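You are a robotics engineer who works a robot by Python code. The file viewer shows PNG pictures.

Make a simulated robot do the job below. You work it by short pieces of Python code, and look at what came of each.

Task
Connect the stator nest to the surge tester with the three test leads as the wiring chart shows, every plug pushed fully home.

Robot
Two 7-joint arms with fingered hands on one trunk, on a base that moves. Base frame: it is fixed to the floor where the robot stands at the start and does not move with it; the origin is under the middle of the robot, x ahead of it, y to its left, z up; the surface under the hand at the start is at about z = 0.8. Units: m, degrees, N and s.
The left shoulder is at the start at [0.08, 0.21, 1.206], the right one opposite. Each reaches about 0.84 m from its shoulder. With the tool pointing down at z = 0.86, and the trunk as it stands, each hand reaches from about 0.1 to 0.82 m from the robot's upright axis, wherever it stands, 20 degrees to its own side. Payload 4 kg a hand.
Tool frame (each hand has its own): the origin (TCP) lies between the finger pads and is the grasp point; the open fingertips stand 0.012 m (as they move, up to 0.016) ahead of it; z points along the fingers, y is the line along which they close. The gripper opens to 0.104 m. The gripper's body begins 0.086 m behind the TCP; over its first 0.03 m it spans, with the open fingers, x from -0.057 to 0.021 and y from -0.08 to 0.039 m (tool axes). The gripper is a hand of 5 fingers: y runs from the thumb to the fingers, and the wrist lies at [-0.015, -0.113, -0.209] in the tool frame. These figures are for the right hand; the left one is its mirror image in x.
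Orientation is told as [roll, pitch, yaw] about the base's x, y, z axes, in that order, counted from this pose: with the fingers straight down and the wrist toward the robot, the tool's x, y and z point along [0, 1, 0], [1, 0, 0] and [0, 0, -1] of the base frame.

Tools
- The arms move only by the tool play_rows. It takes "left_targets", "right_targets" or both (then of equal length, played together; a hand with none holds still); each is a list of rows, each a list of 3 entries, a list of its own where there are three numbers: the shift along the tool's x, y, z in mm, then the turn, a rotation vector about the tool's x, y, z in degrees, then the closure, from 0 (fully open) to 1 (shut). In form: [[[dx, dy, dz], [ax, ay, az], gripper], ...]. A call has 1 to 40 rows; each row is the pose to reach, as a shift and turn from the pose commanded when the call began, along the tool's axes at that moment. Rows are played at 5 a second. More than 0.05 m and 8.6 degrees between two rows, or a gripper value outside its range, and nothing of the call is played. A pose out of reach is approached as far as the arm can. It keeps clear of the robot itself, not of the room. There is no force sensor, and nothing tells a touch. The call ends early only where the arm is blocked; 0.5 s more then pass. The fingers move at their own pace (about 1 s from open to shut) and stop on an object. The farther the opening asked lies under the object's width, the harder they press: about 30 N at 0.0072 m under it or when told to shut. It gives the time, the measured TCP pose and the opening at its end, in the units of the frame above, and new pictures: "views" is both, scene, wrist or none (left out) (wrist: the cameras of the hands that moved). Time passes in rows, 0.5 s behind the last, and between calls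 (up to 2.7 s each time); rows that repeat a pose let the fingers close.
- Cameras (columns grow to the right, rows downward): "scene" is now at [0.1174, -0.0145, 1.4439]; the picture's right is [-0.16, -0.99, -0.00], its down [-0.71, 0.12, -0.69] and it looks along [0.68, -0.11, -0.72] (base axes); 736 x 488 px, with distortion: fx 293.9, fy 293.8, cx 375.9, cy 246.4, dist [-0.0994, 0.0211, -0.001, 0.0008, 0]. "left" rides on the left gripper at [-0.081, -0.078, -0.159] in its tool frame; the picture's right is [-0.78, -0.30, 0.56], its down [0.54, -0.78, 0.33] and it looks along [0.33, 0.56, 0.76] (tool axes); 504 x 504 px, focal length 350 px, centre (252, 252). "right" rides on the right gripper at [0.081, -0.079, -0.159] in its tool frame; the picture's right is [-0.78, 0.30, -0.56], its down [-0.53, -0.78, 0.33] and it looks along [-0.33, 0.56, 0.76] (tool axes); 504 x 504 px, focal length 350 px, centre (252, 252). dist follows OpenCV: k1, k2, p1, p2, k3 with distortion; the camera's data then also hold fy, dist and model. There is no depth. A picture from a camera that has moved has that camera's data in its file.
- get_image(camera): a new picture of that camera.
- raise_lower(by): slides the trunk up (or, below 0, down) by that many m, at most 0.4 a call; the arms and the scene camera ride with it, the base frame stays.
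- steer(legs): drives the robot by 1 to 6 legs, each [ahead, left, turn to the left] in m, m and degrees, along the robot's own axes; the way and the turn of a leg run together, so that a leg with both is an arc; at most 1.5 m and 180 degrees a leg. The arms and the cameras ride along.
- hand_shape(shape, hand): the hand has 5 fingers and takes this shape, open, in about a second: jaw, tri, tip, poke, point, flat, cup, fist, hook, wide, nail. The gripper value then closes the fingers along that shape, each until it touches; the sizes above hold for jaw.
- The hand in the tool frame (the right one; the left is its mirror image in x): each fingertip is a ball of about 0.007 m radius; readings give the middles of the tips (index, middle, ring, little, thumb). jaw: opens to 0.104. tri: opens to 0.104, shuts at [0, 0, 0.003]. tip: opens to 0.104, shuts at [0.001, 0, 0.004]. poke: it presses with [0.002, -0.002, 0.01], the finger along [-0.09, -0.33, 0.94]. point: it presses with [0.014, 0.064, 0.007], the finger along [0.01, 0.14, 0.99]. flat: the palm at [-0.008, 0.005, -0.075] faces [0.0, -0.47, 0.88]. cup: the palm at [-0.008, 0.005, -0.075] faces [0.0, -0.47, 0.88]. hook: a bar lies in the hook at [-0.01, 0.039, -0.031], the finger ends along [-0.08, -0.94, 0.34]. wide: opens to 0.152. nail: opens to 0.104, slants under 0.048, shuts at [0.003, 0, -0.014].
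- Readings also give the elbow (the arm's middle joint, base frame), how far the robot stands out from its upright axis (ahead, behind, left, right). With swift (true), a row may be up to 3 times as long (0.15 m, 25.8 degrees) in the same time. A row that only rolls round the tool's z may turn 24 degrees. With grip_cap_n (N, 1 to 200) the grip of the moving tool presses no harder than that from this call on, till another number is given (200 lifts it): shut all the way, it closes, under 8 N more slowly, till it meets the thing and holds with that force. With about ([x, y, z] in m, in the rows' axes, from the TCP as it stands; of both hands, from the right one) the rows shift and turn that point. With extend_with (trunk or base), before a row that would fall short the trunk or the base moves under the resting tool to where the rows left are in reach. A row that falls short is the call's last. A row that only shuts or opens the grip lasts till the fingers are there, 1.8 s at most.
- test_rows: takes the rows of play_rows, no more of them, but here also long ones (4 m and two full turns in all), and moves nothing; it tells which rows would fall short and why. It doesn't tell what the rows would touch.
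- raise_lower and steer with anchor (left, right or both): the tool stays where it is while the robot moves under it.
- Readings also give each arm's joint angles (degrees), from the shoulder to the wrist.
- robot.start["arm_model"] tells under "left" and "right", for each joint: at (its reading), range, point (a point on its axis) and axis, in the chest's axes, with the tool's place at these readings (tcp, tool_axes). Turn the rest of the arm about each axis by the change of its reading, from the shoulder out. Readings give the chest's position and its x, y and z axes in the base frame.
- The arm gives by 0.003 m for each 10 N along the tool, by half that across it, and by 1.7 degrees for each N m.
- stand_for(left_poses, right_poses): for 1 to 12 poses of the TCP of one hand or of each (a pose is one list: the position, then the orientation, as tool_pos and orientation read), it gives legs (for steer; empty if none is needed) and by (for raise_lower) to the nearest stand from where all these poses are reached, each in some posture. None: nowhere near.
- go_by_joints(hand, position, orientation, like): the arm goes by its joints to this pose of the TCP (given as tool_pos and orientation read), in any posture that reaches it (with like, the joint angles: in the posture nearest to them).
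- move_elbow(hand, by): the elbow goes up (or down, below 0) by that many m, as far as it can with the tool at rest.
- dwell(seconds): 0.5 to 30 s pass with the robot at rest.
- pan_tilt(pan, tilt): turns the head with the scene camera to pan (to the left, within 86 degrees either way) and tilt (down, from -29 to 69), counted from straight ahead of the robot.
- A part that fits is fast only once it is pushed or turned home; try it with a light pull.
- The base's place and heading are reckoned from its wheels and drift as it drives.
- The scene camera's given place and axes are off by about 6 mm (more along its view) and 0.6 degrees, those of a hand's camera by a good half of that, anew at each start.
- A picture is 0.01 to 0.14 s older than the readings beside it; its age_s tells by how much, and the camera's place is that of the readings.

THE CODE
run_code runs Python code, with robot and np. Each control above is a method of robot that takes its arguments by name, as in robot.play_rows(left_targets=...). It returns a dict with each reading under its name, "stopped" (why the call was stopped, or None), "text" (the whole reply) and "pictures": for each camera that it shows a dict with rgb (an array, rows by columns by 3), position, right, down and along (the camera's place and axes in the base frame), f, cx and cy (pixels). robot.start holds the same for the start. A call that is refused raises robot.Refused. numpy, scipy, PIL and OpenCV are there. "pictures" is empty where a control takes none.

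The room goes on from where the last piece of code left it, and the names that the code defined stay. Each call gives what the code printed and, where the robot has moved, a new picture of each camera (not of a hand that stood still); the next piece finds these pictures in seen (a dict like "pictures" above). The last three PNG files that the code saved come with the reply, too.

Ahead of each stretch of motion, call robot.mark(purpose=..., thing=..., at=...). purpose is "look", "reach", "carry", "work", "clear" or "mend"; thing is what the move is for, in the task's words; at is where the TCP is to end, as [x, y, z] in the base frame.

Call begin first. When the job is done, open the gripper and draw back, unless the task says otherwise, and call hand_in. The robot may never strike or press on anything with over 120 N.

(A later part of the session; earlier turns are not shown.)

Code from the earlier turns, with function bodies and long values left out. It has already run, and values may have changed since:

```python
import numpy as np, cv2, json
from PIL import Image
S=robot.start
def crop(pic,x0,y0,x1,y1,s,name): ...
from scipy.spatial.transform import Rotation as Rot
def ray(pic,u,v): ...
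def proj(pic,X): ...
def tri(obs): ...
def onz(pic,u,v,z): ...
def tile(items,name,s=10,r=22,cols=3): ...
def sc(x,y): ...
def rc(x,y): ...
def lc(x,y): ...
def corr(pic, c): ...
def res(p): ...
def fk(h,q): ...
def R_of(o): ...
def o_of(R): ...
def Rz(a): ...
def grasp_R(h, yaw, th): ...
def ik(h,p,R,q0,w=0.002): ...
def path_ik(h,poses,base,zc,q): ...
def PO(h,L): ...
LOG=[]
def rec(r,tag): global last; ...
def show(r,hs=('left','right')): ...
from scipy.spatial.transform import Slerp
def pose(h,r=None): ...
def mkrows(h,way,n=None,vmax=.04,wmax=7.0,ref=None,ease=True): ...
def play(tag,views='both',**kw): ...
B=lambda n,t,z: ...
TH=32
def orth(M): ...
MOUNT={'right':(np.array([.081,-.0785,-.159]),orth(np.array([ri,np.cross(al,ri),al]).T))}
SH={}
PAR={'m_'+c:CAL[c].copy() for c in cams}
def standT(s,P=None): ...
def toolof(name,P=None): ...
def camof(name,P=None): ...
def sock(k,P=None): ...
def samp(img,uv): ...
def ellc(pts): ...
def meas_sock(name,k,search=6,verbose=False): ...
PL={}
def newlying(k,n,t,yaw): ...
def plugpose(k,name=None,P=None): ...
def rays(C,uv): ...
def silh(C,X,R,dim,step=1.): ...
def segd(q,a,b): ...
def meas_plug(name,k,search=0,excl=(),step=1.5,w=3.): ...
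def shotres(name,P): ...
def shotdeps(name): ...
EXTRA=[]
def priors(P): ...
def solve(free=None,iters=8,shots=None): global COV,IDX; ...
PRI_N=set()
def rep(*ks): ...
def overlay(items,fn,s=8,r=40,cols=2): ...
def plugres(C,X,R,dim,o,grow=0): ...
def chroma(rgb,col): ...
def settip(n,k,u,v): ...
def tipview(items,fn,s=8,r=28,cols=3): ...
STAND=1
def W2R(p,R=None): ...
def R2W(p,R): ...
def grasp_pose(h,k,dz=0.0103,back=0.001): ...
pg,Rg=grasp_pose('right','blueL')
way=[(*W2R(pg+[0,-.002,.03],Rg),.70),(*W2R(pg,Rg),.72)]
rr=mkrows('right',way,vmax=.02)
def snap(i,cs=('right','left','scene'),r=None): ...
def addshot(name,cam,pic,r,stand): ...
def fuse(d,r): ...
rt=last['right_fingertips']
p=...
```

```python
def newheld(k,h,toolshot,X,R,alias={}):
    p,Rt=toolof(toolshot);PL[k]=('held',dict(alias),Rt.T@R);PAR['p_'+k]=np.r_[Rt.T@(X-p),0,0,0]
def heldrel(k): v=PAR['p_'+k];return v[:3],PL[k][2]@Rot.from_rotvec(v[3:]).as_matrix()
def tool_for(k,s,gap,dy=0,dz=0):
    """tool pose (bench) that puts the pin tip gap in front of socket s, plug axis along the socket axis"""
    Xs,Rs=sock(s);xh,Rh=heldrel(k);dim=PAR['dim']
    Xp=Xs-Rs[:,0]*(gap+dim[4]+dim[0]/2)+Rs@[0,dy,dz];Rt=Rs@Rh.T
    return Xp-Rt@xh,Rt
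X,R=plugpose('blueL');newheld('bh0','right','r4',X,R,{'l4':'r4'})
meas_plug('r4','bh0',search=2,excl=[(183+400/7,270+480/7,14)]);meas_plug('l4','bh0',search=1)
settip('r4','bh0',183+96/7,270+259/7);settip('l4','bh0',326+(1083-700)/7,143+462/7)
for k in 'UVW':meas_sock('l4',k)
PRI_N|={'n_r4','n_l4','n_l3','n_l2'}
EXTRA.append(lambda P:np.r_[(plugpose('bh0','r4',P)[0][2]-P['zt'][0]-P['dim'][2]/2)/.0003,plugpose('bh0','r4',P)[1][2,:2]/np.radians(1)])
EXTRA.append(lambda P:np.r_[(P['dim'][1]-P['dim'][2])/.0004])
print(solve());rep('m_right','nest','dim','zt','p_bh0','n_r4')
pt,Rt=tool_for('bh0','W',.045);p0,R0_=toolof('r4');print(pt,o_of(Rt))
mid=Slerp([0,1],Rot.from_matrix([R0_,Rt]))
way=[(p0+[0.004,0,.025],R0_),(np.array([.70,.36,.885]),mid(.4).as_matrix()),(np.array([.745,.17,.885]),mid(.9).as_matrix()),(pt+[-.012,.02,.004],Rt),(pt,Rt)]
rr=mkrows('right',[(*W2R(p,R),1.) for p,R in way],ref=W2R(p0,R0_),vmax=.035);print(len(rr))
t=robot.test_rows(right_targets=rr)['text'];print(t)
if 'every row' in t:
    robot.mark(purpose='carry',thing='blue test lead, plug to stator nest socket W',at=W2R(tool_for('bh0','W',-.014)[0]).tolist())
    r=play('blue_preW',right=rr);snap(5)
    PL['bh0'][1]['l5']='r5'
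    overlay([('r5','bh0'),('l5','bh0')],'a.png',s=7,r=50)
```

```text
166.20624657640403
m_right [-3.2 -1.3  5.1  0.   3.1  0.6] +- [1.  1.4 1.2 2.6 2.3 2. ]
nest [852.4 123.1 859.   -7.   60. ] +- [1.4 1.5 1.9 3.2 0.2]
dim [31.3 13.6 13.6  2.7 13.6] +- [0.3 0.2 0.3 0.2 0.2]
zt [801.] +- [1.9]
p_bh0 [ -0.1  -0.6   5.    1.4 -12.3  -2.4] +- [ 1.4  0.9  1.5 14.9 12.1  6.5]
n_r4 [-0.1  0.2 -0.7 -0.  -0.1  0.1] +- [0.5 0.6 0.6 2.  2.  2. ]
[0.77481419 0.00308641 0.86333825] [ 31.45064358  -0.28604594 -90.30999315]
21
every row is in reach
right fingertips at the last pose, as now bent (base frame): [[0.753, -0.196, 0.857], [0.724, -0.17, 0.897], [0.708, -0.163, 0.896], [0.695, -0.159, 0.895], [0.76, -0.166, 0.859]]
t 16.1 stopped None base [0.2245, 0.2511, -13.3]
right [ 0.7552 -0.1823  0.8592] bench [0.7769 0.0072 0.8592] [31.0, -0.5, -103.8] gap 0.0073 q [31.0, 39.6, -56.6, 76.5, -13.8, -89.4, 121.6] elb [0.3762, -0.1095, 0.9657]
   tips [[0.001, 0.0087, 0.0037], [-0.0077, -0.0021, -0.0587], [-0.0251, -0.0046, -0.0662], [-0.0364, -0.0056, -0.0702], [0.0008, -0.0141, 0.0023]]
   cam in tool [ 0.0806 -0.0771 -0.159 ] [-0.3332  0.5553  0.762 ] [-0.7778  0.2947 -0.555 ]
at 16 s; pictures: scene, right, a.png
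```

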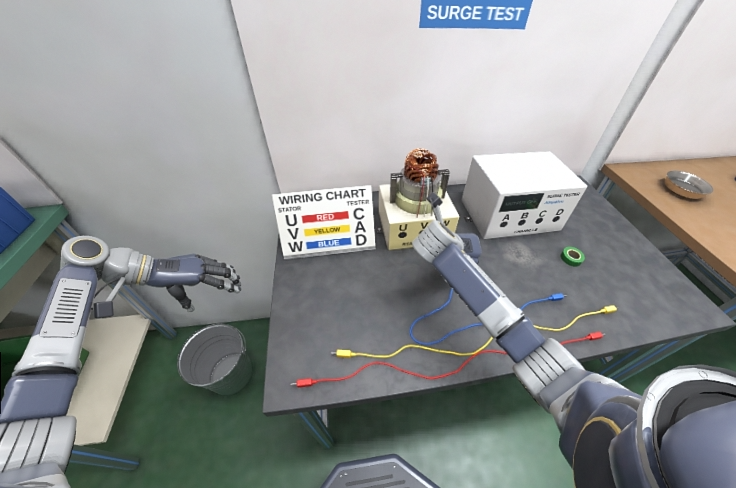

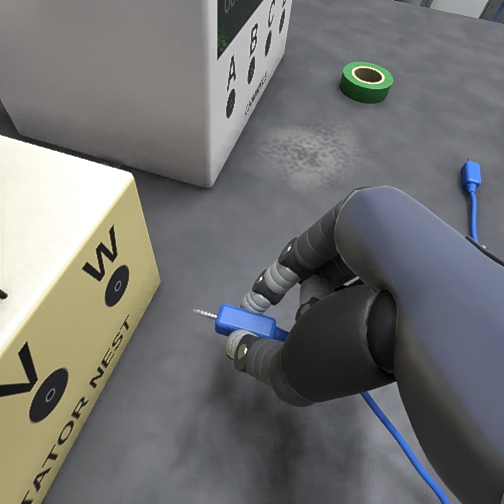

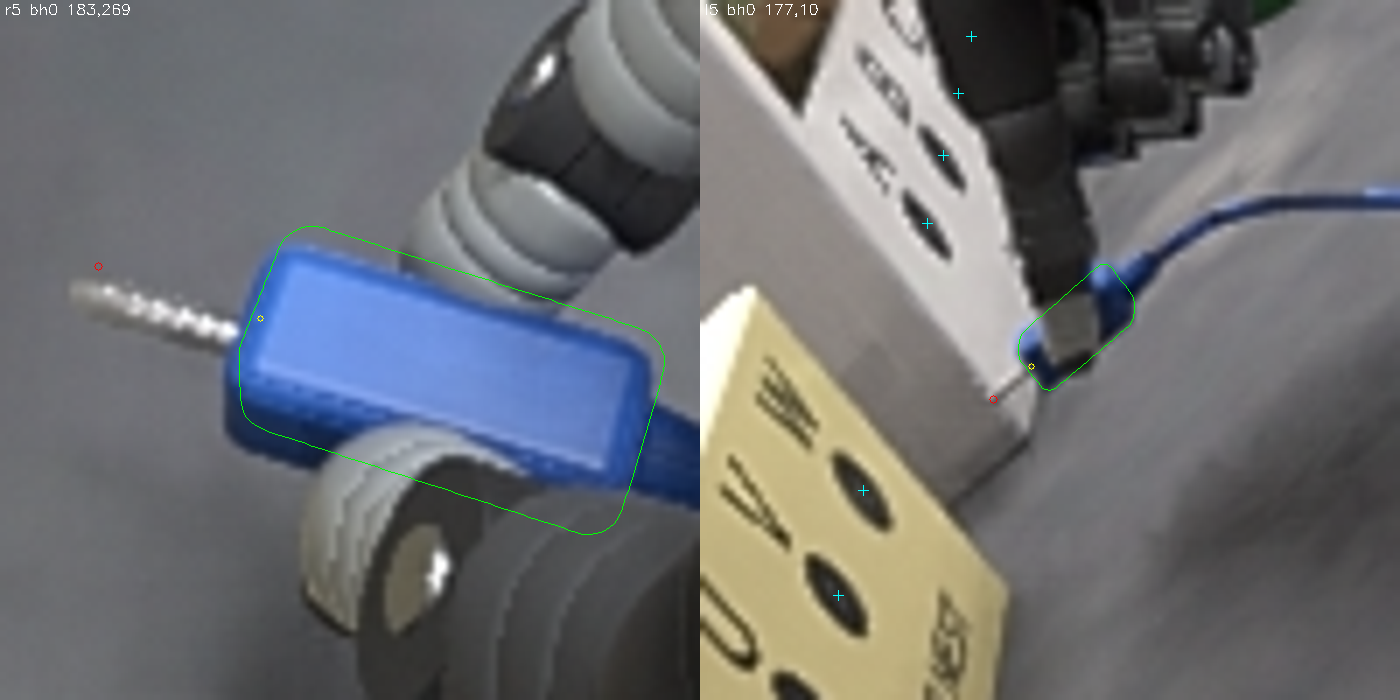

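```python
PL['bh0'][1].pop('l5')
newheld('bh1','right','r5',*plugpose('bh0','r5'),{'l5':'r5'})
for k in 'VWABC': meas_sock('r5',k,verbose=True)
for k in 'UVWAB': meas_sock('l5',k,search=2,verbose=True)
SH['r5']['pts'].update(nest_br=(160.5,282,.6),nest_tr=(133,174.5,.8),test_bl=(211,187,1.))
ex=[(183+400/7,269+480/7,14),(183+500/7,269+500/7,9)]
meas_plug('r5','bh1',search=6,excl=ex);settip('r5','bh1',183+70/7,269+291/7)
meas_plug('l5','bh1',search=1,excl=[(177+365/7,10+335/7,5.5)]);settip('l5','bh1',177+(991-700)/7,10+401/7)
print(solve());meas_plug('r5','bh1',excl=ex);print(solve())
rep('m_right','m_left','nest','test','dim','zt','p_bh0','p_bh1','n_r5','n_l5')
print(heldrel('bh1'));X,R=plugpose('bh1','r5');print(X,Rot.from_matrix(R).as_euler('xyz',degrees=True))
overlay([('r5','bh1'),('l5','bh1')],'a.png',s=7,r=50)
tile([(SH['r5']['pic'],240,322),(SH['r4']['pic'],240,322)],'b.png',s=7,r=50,cols=2)
tile([(SH['l5']['pic'],222,62),(SH['r5']['pic'],50,395),(SH['r5']['pic'],117,287)],'c.png',s=10,r=25,cols=3)
```

```text
r5 V [ 50.01 394.74] off [-3.6   4.85] grow 0.1 rms 0.16 48
r5 W [117.63 285.93] off [-2.83  3.84] grow -0.0 rms 0.05 48
r5 A [230.81 103.76] off [-2.31  3.04] grow -0.15 rms 0.1 48
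r5 B [251.44  70.64] off [-2.19  3.01] grow -0.19 rms 0.1 48
r5 C [268.18  43.71] off [-2.19  3.09] grow -0.11 rms 0.07 48
l5 U [192.43 112.17] off [-0.2   0.19] grow -0.17 rms 0.05 48
l5 V [196.55  95.17] off [-0.11  0.14] grow -0.17 rms 0.05 48
l5 W [200.19  80.33] off [-0.05  0.34] grow -0.13 rms 0.04 48
l5 A [209.35  42.29] off [-0.04  0.45] grow -0.14 rms 0.07 48
l5 B [211.63  32.66] off [-0.08  0.55] grow -0.09 rms 0.06 48
187.00716978145832
186.89847875037947
m_right [-3.6 -2.1  4.6  2.6  3.3 -0.2] +- [0.8 1.  1.1 1.7 1.9 1.7]
m_left [-1.7 -1.   1.2 -0.2 -2.6 -1.6] +- [1.1 1.1 1.1 1.5 1.6 1.6]
nest [852.3 124.7 859.8  -5.1  60. ] +- [1.  1.1 1.4 2.5 0.1]
test [ 850.9 -185.7  859.4   -5.4   60. ] +- [1.2 1.1 1.4 2.7 0.1]
dim [31.2 13.6 13.7  2.7 13.7] +- [0.2 0.2 0.3 0.2 0.2]
zt [801.8] +- [1.4]
p_bh0 [  0.8   0.2   4.7   1.4 -12.2  -1.5] +- [ 0.9  0.6  1.3 14.9 12.1  6.4]
p_bh1 [  1.1  -1.4   5.   -8.9 -11.6  34.8] +- [ 0.9  0.7  1.3 45.7 24.3 13.9]
n_r5 [-0.1 -0.3  0.7 -1.3 -0.4 -0.6] +- [0.6 0.7 0.5 1.6 1.9 1.4]
n_l5 [-0.1  0.1 -0.1 -0.2  0.1 -0.5] +- [0.6 0.7 0.6 1.3 1.9 1.2]
(array([ 0.00114341, -0.00138053,  0.00502074]), array([[ 0.85861616, -0.03037208,  0.5117185 ],
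       [-0.03314931, -0.99944357, -0.0036986 ],
       [ 0.5115461 , -0.01378744, -0.85914521]]))
[0.77811971 0.00245219 0.85604161] [-0.7730406  -0.29735546  1.61905084]
at 16 s; pictures: a.png, b.png, c.png
```

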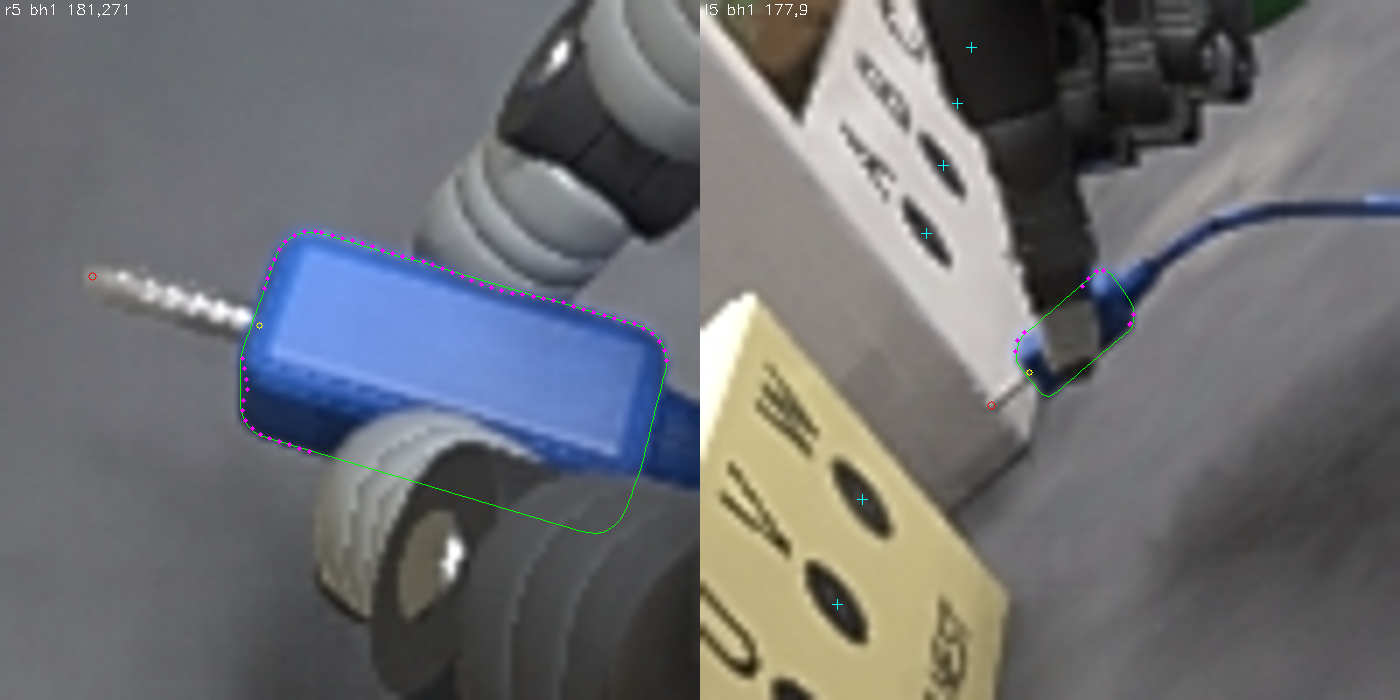

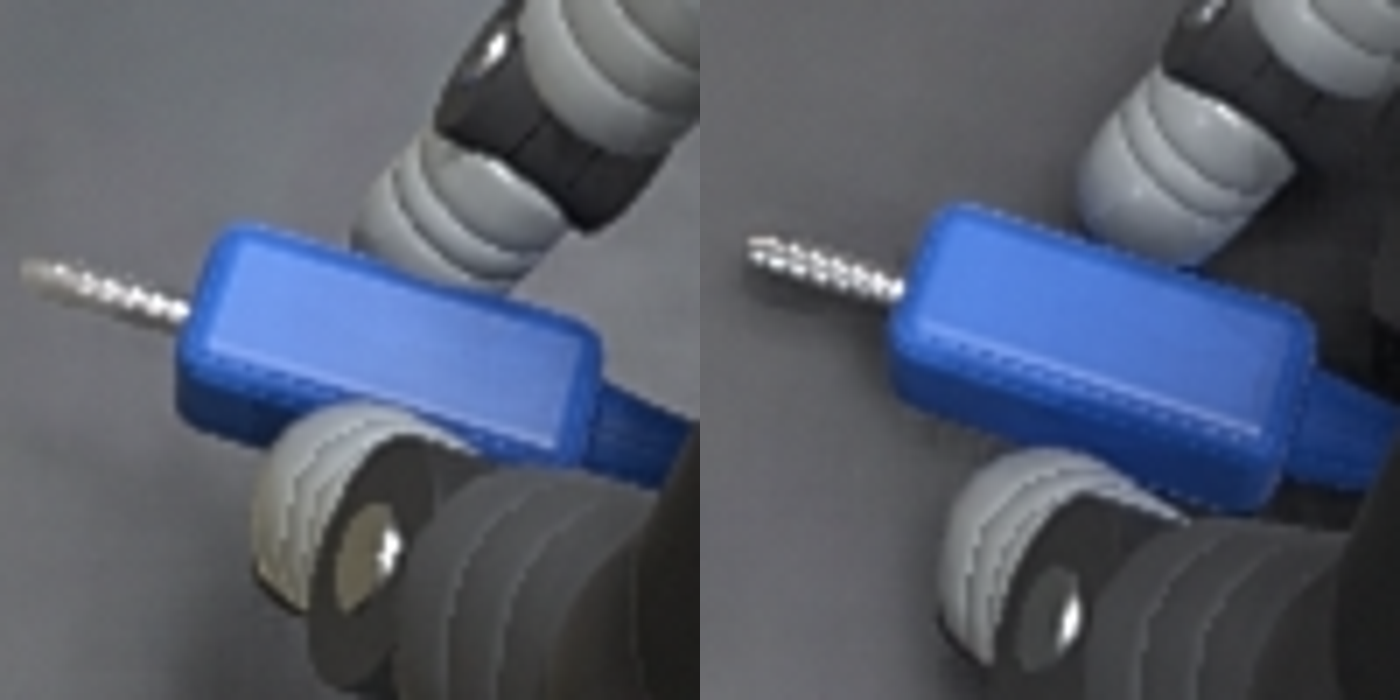

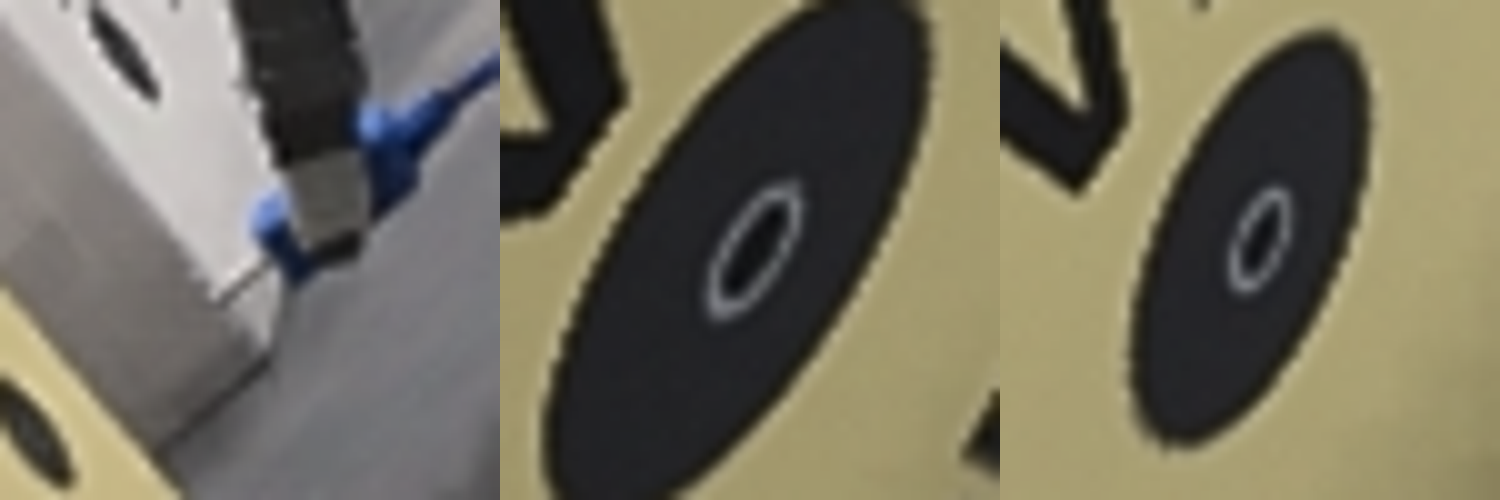

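```python
g=robot.get_image(camera='right');print(g['text']);print(g.keys())
pic=g['pictures']['right'];print(pic['position'],SH['r5']['pic']['position'])
addshot('tmp','right',pic,last,1);PAR['n_tmp']=PAR['n_r5'].copy()
for k in 'VWA': meas_sock('tmp',k,verbose=True)
meas_plug('tmp','bh1',excl=ex);print(np.median(plugres(camof('r5'),*plugpose('bh1','r5'),PAR['dim'],SH['tmp']['plugs']['bh1'])))
tile([(SH['r5']['pic'],240,322),(pic,240,322)],'b.png',s=7,r=50,cols=2)
del SH['tmp'],PAR['n_tmp']
```

```text
taken
dict_keys(['stopped', 'text', 'taken', 'pictures'])
[ 0.7615 -0.1029  1.0363] [ 0.7615 -0.1029  1.0363]
tmp V [ 50.06 394.68] off [ 0.03 -0.1 ] grow -0.05 rms 0.08 48
tmp W [117.64 285.92] off [ 0.01 -0.02] grow -0.1 rms 0.06 48
tmp A [230.81 103.75] off [-0.03 -0.04] grow -0.14 rms 0.09 48
-0.007838755303549974
at 16 s; pictures: b.png
```

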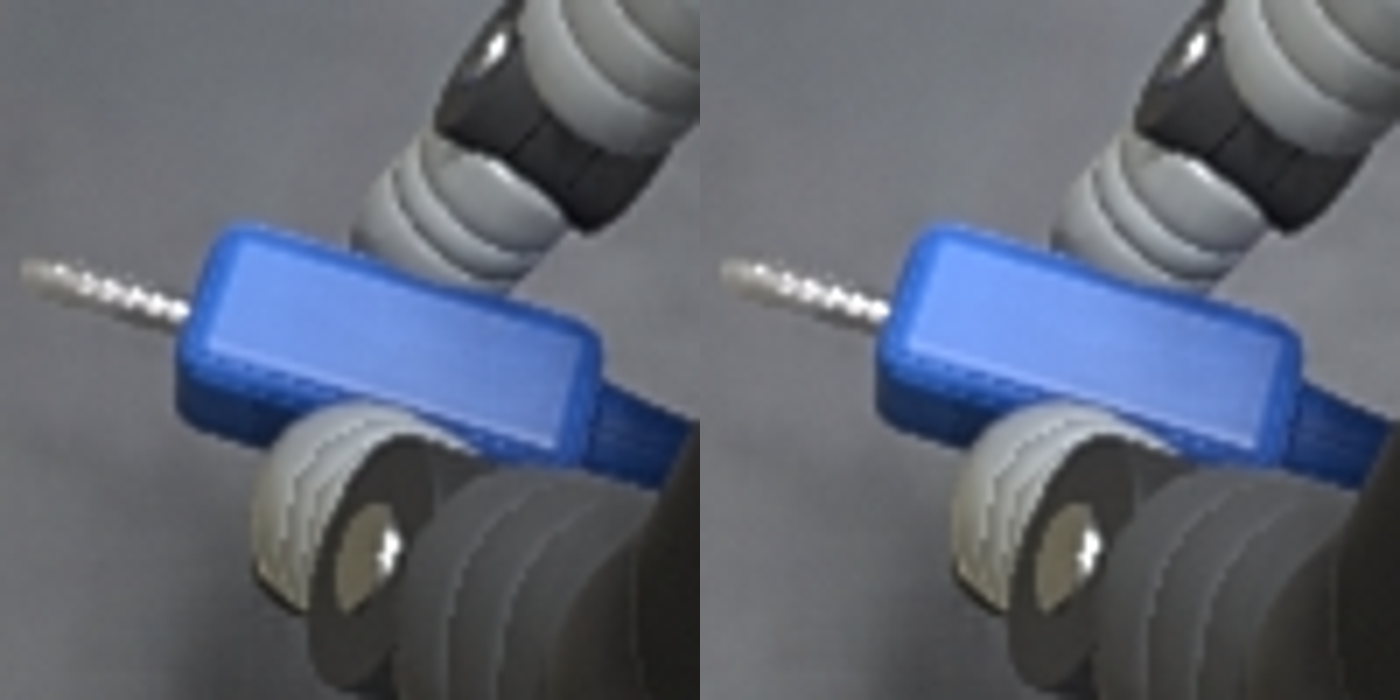

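```python
def go(tag,h,shot,way,vmax=.02,views='both',n=None,**kw):
    ref=W2R(*toolof(shot))
    rows=mkrows(h,[(*W2R(p,R),g) for p,R,g in way],ref=ref,vmax=vmax,n=n)
    return play(tag,views=views,**{h:rows},**kw)
def align(k,shot,s):
    X,R=plugpose(k,shot);Xs,Rs=sock(s);dim=PAR['dim'];tip=X+R[:,0]*(dim[0]/2+dim[4])
    e=Rs.T@(tip-Xs);a=Rot.from_matrix(Rs.T@R).as_euler('xyz',degrees=True)
    def fn(P):
        X,R=plugpose(k,shot,P);Xs,Rs=sock(s,P);return Rs.T@(X+R[:,0]*(P['dim'][0]/2+P['dim'][4])-Xs)
    J=np.zeros((3,len(COV)))
    for kk in IDX:
        if kk in shotdeps(shot)|{'nest','test'}:
            for i in range(len(PAR[kk])):
                PAR[kk][i]+=1e-6;J[:,IDX[kk]+i]=(fn(PAR)-e)/1e-6;PAR[kk][i]-=1e-6
    print('tip - socket (in, left, up) mm',(e*1000).round(2),'+-',(np.sqrt(np.diag(J@COV@J.T))*1000).round(2),'roll,pitch,yaw',a.round(1));return e
pt,Rt=tool_for('bh1','W',.005);p0,_=toolof('r5');print(pt-p0)
r=go('blue_nearW','right','r5',[(pt-[.012,0,0],Rt,1),(pt,Rt,1)],vmax=.012);snap(6,('right','left'))
PL['bh1'][1]['l6']='r6'
overlay([('r6','bh1'),('l6','bh1')],'a.png',s=7,r=50)
```

```text
[0.03920227 0.00257235 0.00376517]
t 17.3 stopped None base [0.2245, 0.2511, -13.3]
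right [ 0.7927 -0.1891  0.865 ] bench [0.8149 0.0097 0.865 ] [31.0, 0.4, -105.8] gap 0.0073 q [23.6, 46.3, -52.3, 65.3, -10.6, -87.7, 124.1] elb [0.4159, -0.1049, 0.9902]
   tips [[0.001, 0.0087, 0.0037], [-0.0077, -0.0021, -0.0587], [-0.0251, -0.0046, -0.0662], [-0.0364, -0.0056, -0.0702], [0.0008, -0.0141, 0.0023]]
   cam in tool [ 0.0811 -0.078  -0.158 ] [-0.3359  0.5561  0.7602] [-0.775   0.2954 -0.5585]
at 17 s; pictures: scene, right, a.png
```

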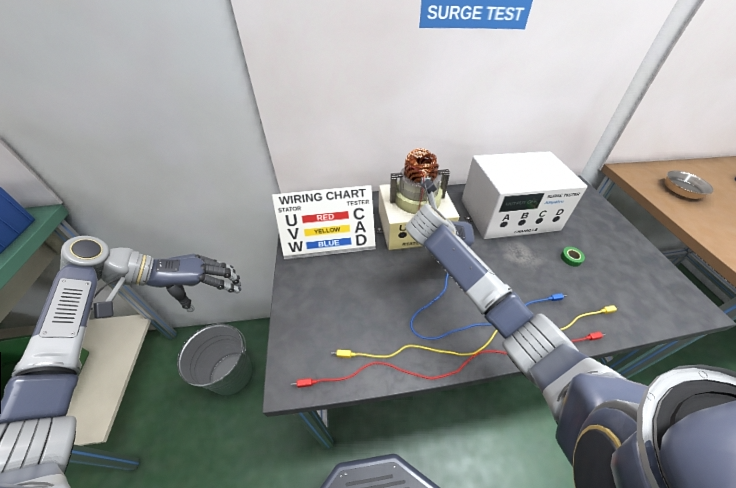

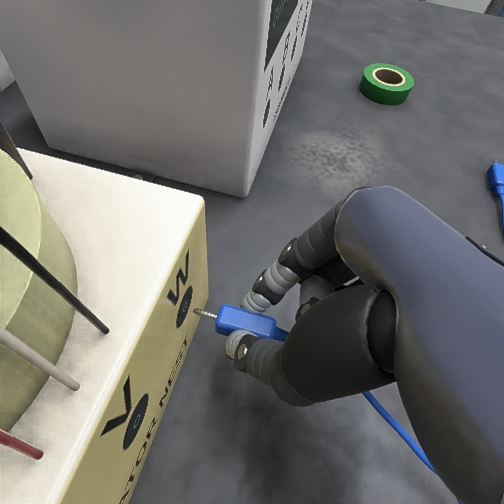

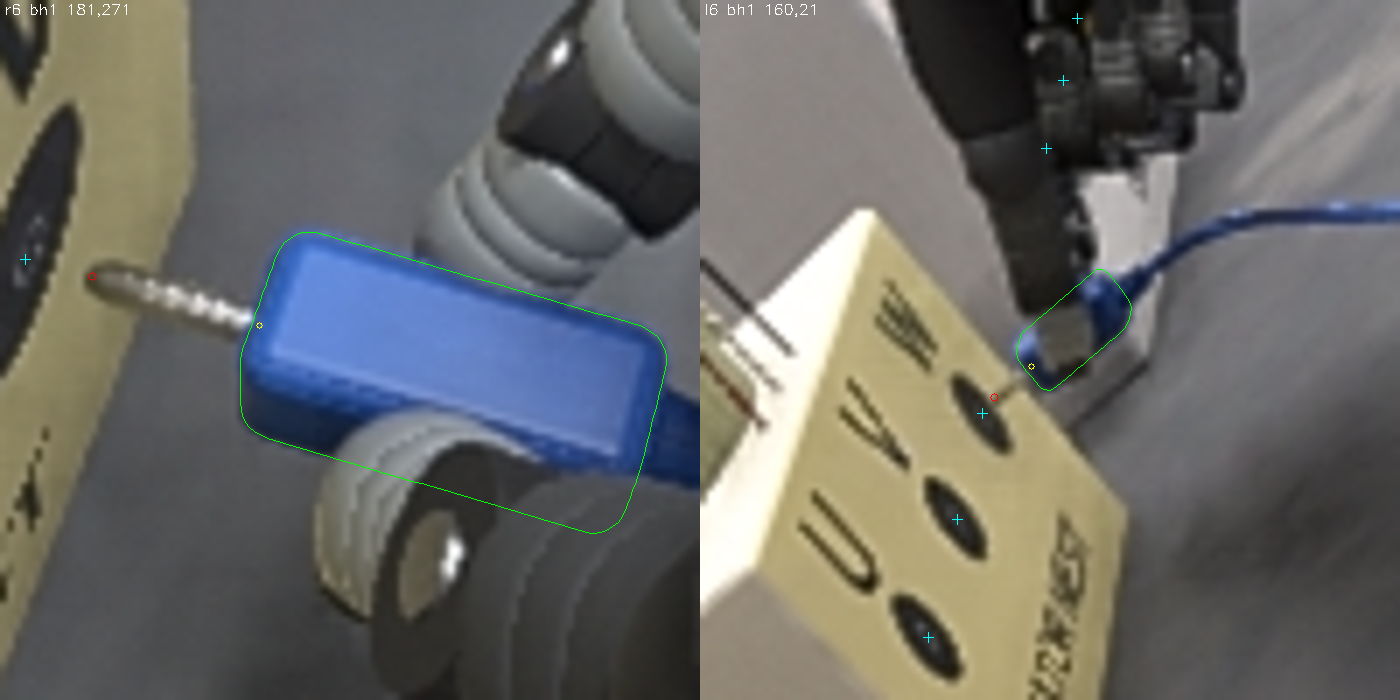

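```python
for k in 'VWA': meas_sock('r6',k,verbose=True)
for k in 'UV': meas_sock('l6',k,search=2,verbose=True)
meas_plug('r6','bh1',excl=ex);settip('r6','bh1',181+86/7,271+275/7);settip('r5','bh1',181+86/7,271+275/7)
meas_plug('l6','bh1',excl=[(160+365/7,21+330/7,5.5)])
print(solve());rep('nest','p_bh1','n_r6','dim');align('bh1','r6','W')
def zoom(items,fn,s=16,r=20,cols=2):
    ims=[]
    for name,k,sk in items:
        C=camof(name);X,R=plugpose(k,name);dim=PAR['dim'];tip=X+R[:,0]*(dim[0]/2+dim[4]);c=proj(C,tip).round().astype(int)-r
        im=np.array(Image.fromarray(C['rgb'].astype(np.uint8)).crop((c[0],c[1],c[0]+2*r,c[1]+2*r)).resize((2*r*s,2*r*s),Image.BICUBIC))
        f=lambda p:tuple(((proj(C,p)-c)*s).round().astype(int).tolist())
        cv2.circle(im,f(tip),4,(255,0,0),1);cv2.circle(im,f(X+R[:,0]*dim[0]/2),4,(255,255,0),1)
        if sk:
            Xs,Rs=sock(sk);cv2.drawMarker(im,f(Xs),(0,255,255),cv2.MARKER_CROSS,10)
            for a in np.arange(.002,.03,.002): cv2.circle(im,f(Xs-Rs[:,0]*a),1,(0,255,255),-1)
        cv2.putText(im,'%s %s %d,%d x%d'%(name,k,c[0],c[1],s),(4,14),0,.5,(255,255,255),1);ims.append(im)
    while len(ims)%cols: ims.append(0*ims[0])
    Image.fromarray(np.vstack([np.hstack(ims[i:i+cols]) for i in range(0,len(ims),cols)])).save(fn)
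zoom([('r6','bh1','W')],'a.png',s=16,r=28,cols=1);zoom([('l6','bh1','W'),('l5','bh1','W')],'b.png',s=24,r=14)
```

```text
r6 V [136.5  420.81] off [ 0.34 -1.87] grow -0.1 rms 0.08 48
r6 W [184.7  306.85] off [ 0.1  -1.17] grow -0.1 rms 0.1 48
r6 A [266.59 113.33] off [-0.11 -0.2 ] grow -0.16 rms 0.12 48
l6 U [192.48 112.1 ] off [-0.15  0.08] grow -0.19 rms 0.05 48
l6 V [196.6   95.13] off [-0.09  0.05] grow -0.19 rms 0.05 48
199.454106057337
nest [852.4 124.6 859.6  -5.   60. ] +- [1.  1.1 1.3 2.4 0.1]
p_bh1 [  1.   -1.5   5.1 -10.7 -29.   40.1] +- [ 0.8  0.6  1.2 34.8 19.8 10.4]
n_r6 [-0.1  0.4  0.1 -0.5 -0.1  0. ] +- [0.5 0.5 0.5 1.6 2.  1.3]
dim [31.2 13.6 13.7  2.7 13.9] +- [0.2 0.2 0.3 0.2 0.1]
tip - socket (in, left, up) mm [-5.91  1.23  1.89] +- [0.19 0.32 0.71] roll,pitch,yaw [ 0.  -1.2  0.3]
at 17 s; pictures: a.png, b.png
```

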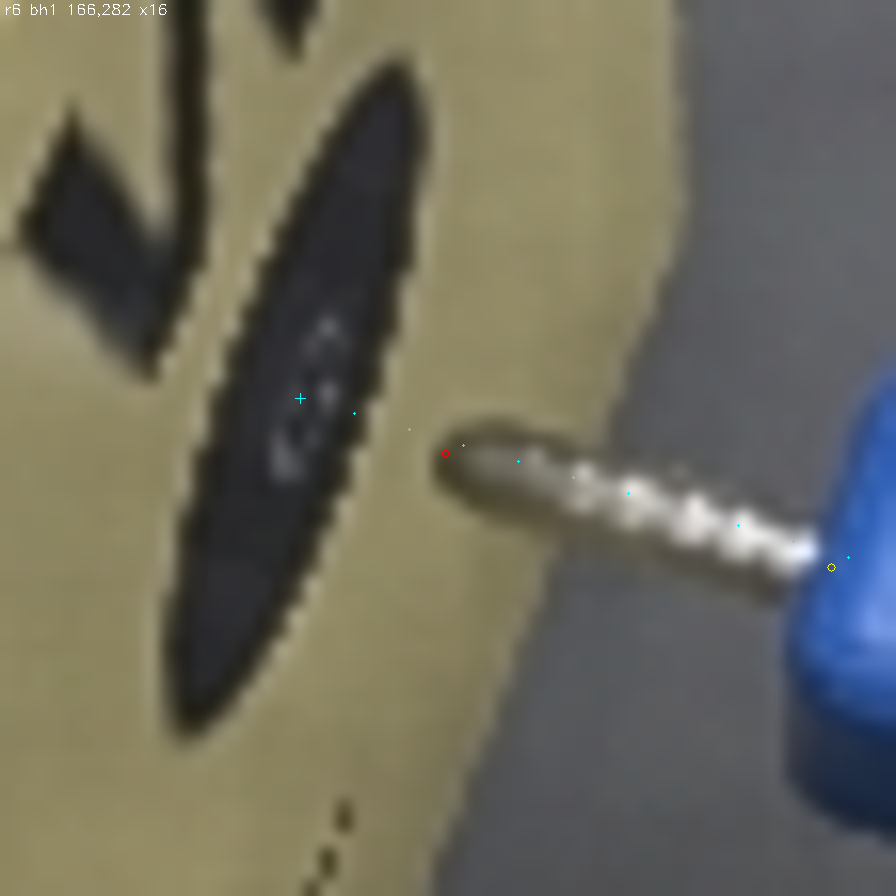

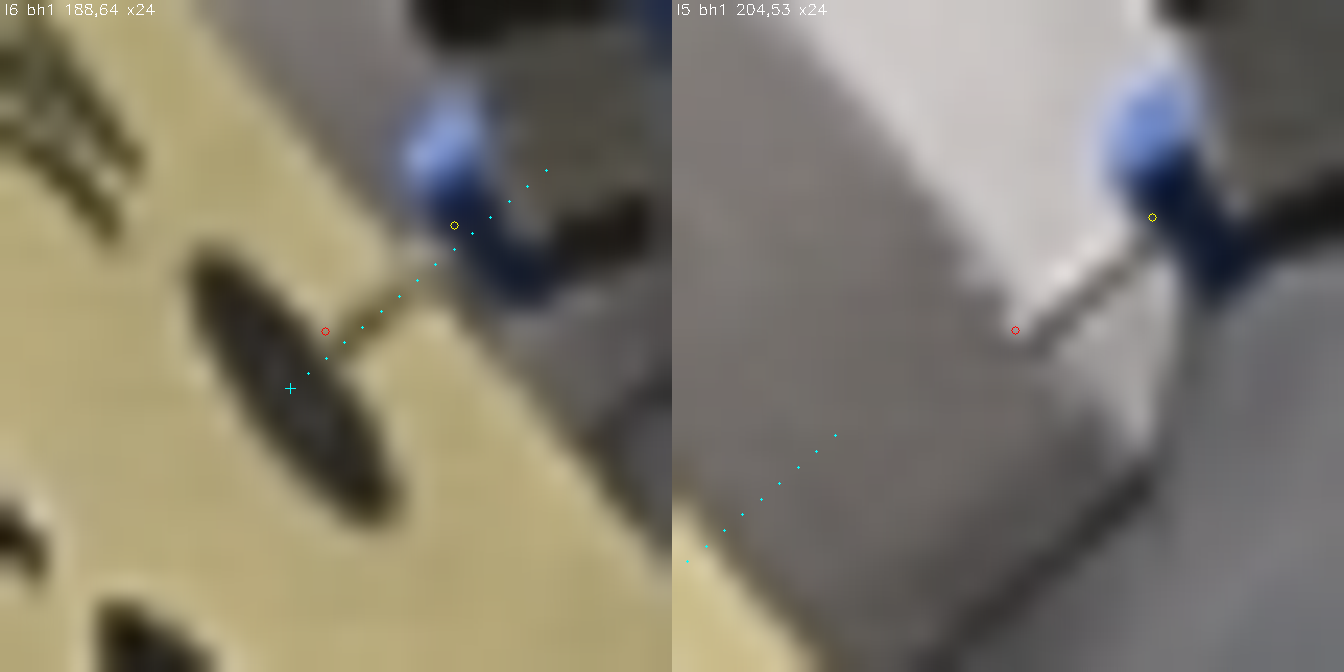

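```python
for n in('l5','l6'): del SH[n]['plugs']['bh1']
p0,R0_=toolof('r6');Rs=sock('W')[1]
robot.mark(purpose='work',thing='blue test lead, push plug into stator nest socket W',at=W2R(p0+Rs@[.02,-.0009,-.0012]).tolist())
def lin(tag,h,shot,ds,g=1.,Rs=np.eye(3),rot=None,**kw):
    p0,Rr=toolof(shot)
    rows=[[(Rr.T@Rs@np.array(d,float)).round(2).tolist(),[0,0,0] if rot is None else rot,g] for d in ds]
    return play(tag,**{h:rows},**kw)
r=lin('blue_startW','right','r6',[[2,-.9,-1.2],[4,-.9,-1.2],[6,-.9,-1.2],[8,-.9,-1.2],[9.7,-.9,-1.2]],Rs=Rs);snap(7,('right','left'))
for k in 'VA': meas_sock('r7',k,verbose=True)
for k in 'UV': meas_sock('l7',k,search=2,verbose=True)
PL['bh1'][1]['l7']='r7'
print(solve());print((toolof('r7')[0]-toolof('r6')[0])*1000);align('bh1','r7','W')
overlay([('r7','bh1'),('l7','bh1')],'a.png',s=7,r=50)
zoom([('r7','bh1','W'),('l7','bh1','W')],'b.png',s=16,r=22)
```

```text
t 18.6 stopped None base [0.2245, 0.2511, -13.3]
right [ 0.8018 -0.1917  0.8642] bench [0.8243 0.0094 0.8642] [31.0, 0.4, -105.8] gap 0.0073 q [22.3, 47.6, -51.6, 62.3, -10.1, -86.3, 124.3] elb [0.4193, -0.105, 0.9942]
   tips [[0.001, 0.0087, 0.0037], [-0.0077, -0.0021, -0.0587], [-0.0251, -0.0046, -0.0662], [-0.0364, -0.0056, -0.0702], [0.0008, -0.0141, 0.0023]]
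   cam in tool [ 0.0814 -0.0792 -0.1591] [-0.3365  0.556   0.7601] [-0.7745  0.2957 -0.5591]
r7 V [153.35 427.32] off [-2.02  0.11] grow 0.07 rms 0.13 48
r7 A [276.48 114.5 ] off [-0.74 -0.89] grow -0.15 rms 0.13 48
l7 U [192.44 112.33] off [-0.13  0.04] grow -0.16 rms 0.06 48
l7 V [196.54  95.36] off [-0.08  0.01] grow -0.17 rms 0.05 48
195.28546381582976
[ 8.68887218 -0.51924906 -1.08029307]
tip - socket (in, left, up) mm [2.57 1.38 2.3 ] +- [0.54 0.54 1.35] roll,pitch,yaw [-1.2 -2.7  1. ]
at 19 s; pictures: scene, right, a.png, b.png
```

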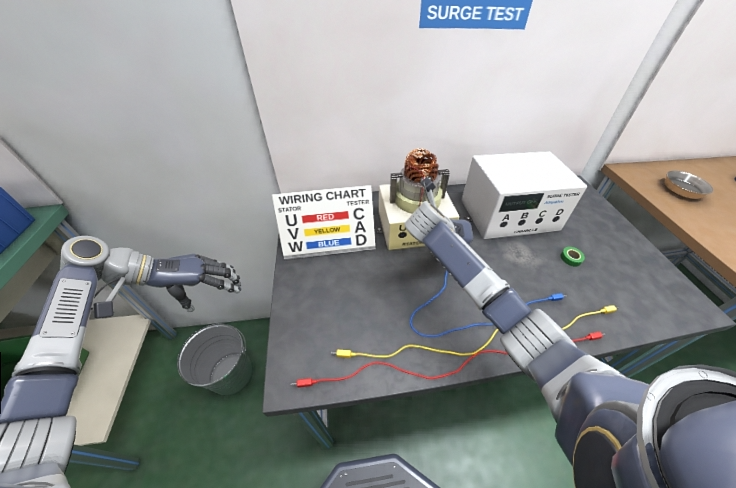

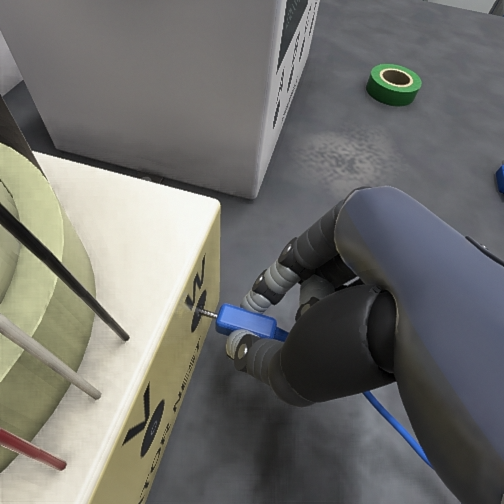

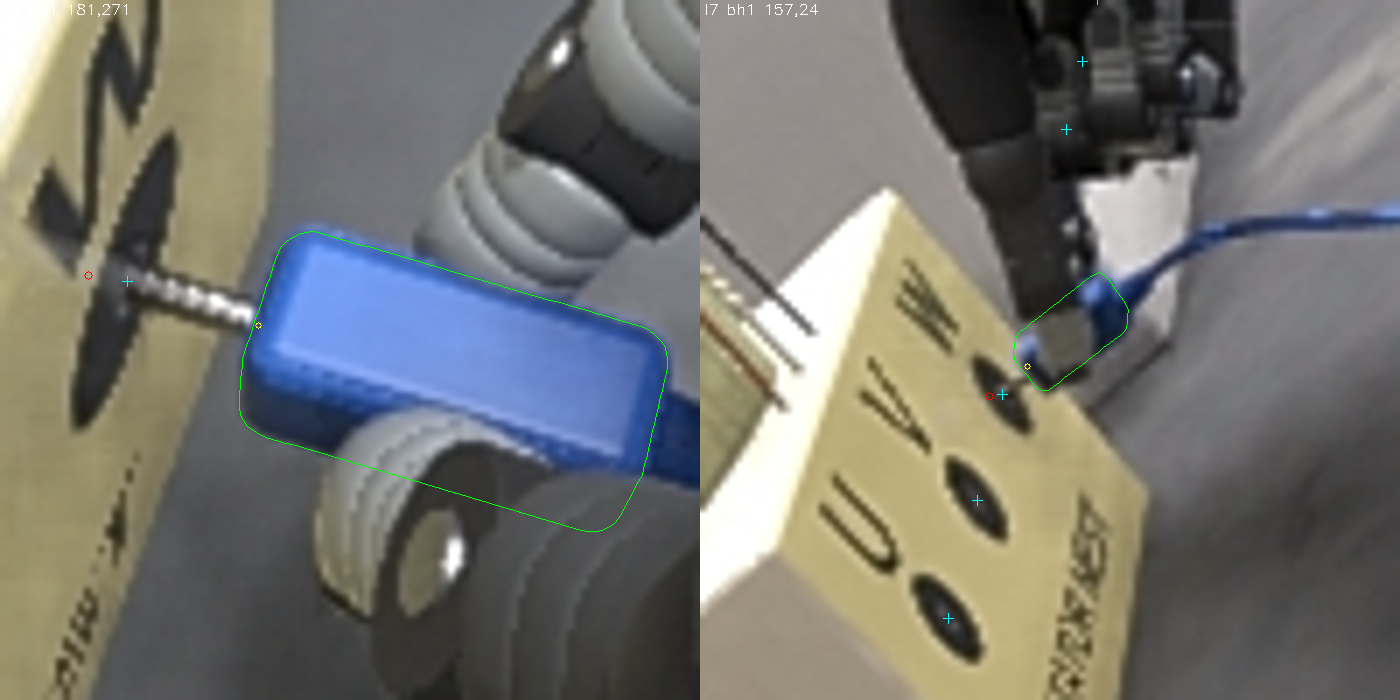

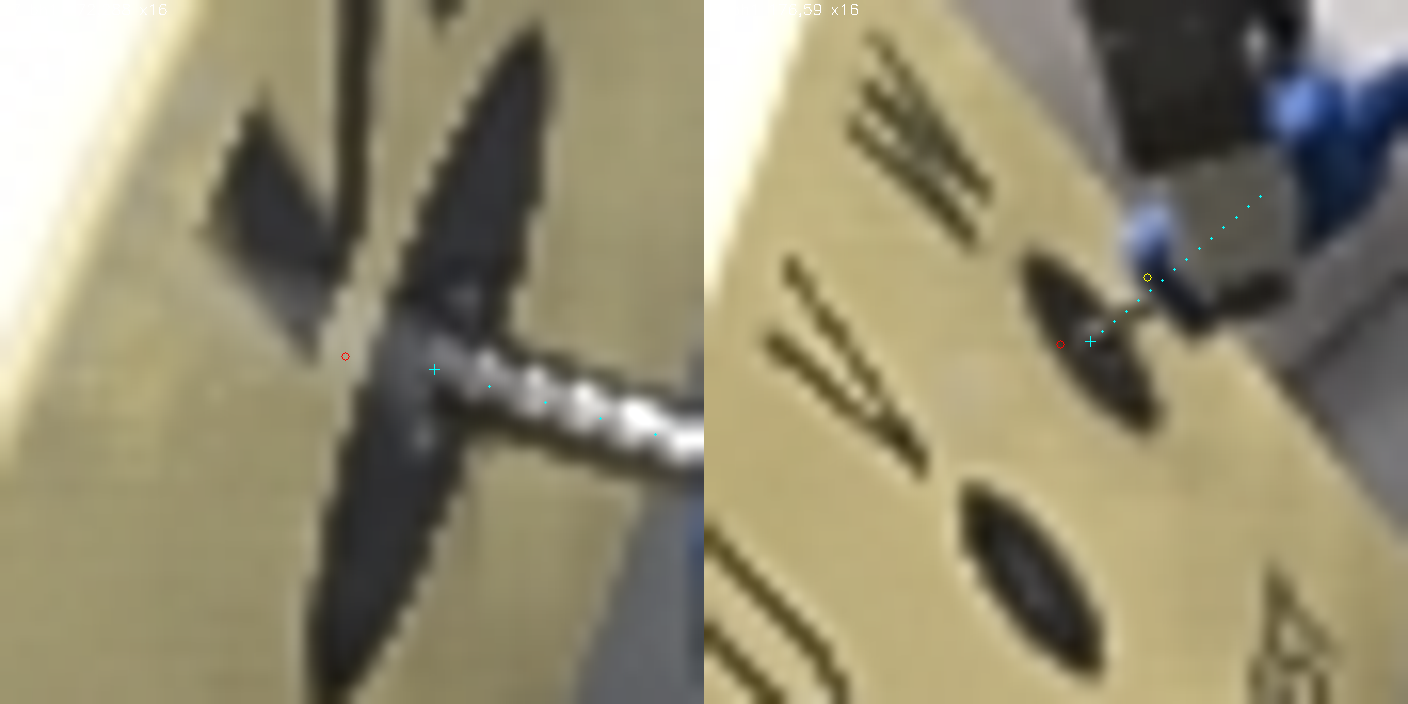

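```python
r=lin('blue_homeW','right','r7',[[d,0,0] for d in(3,6,9,11.5,13.5,14.5)],Rs=Rs);snap(8,('right','left'))
SH['r8']['pts']={}
for k in 'UV': meas_sock('l8',k,search=2)
PL['bh1'][1]['l8']='r8'
print((toolof('r8')[0]-toolof('r7')[0])*1000);align('bh1','r8','W')
overlay([('r8','bh1'),('l8','bh1')],'a.png',s=7,r=50)
zoom([('r8','bh1','W'),('l8','bh1','W')],'b.png',s=10,r=35)
```

```text
t 20.0 stopped None base [0.2243, 0.2511, -13.3]
right [ 0.8089 -0.1928  0.8649] bench [0.8315 0.0101 0.8649] [30.4, 0.4, -106.0] gap 0.0058 q [20.2, 49.7, -50.5, 57.9, -9.2, -85.1, 124.5] elb [0.4306, -0.1027, 0.9995]
   tips [[0.0015, 0.01, 0.0038], [-0.0077, -0.0021, -0.0587], [-0.0251, -0.0046, -0.0662], [-0.0364, -0.0056, -0.0702], [-0.0012, -0.0115, 0.0025]]
   cam in tool [ 0.082  -0.0775 -0.1572] [-0.3343  0.5579  0.7597] [-0.7773  0.2926 -0.557 ]
[ 8.44777811 -0.16007338  0.54170524]
tip - socket (in, left, up) mm [11.01  1.1   2.57] +- [0.58 0.61 1.3 ] roll,pitch,yaw [-1.2 -2.2  0.7]
at 20 s; pictures: scene, right, a.png, b.png
```

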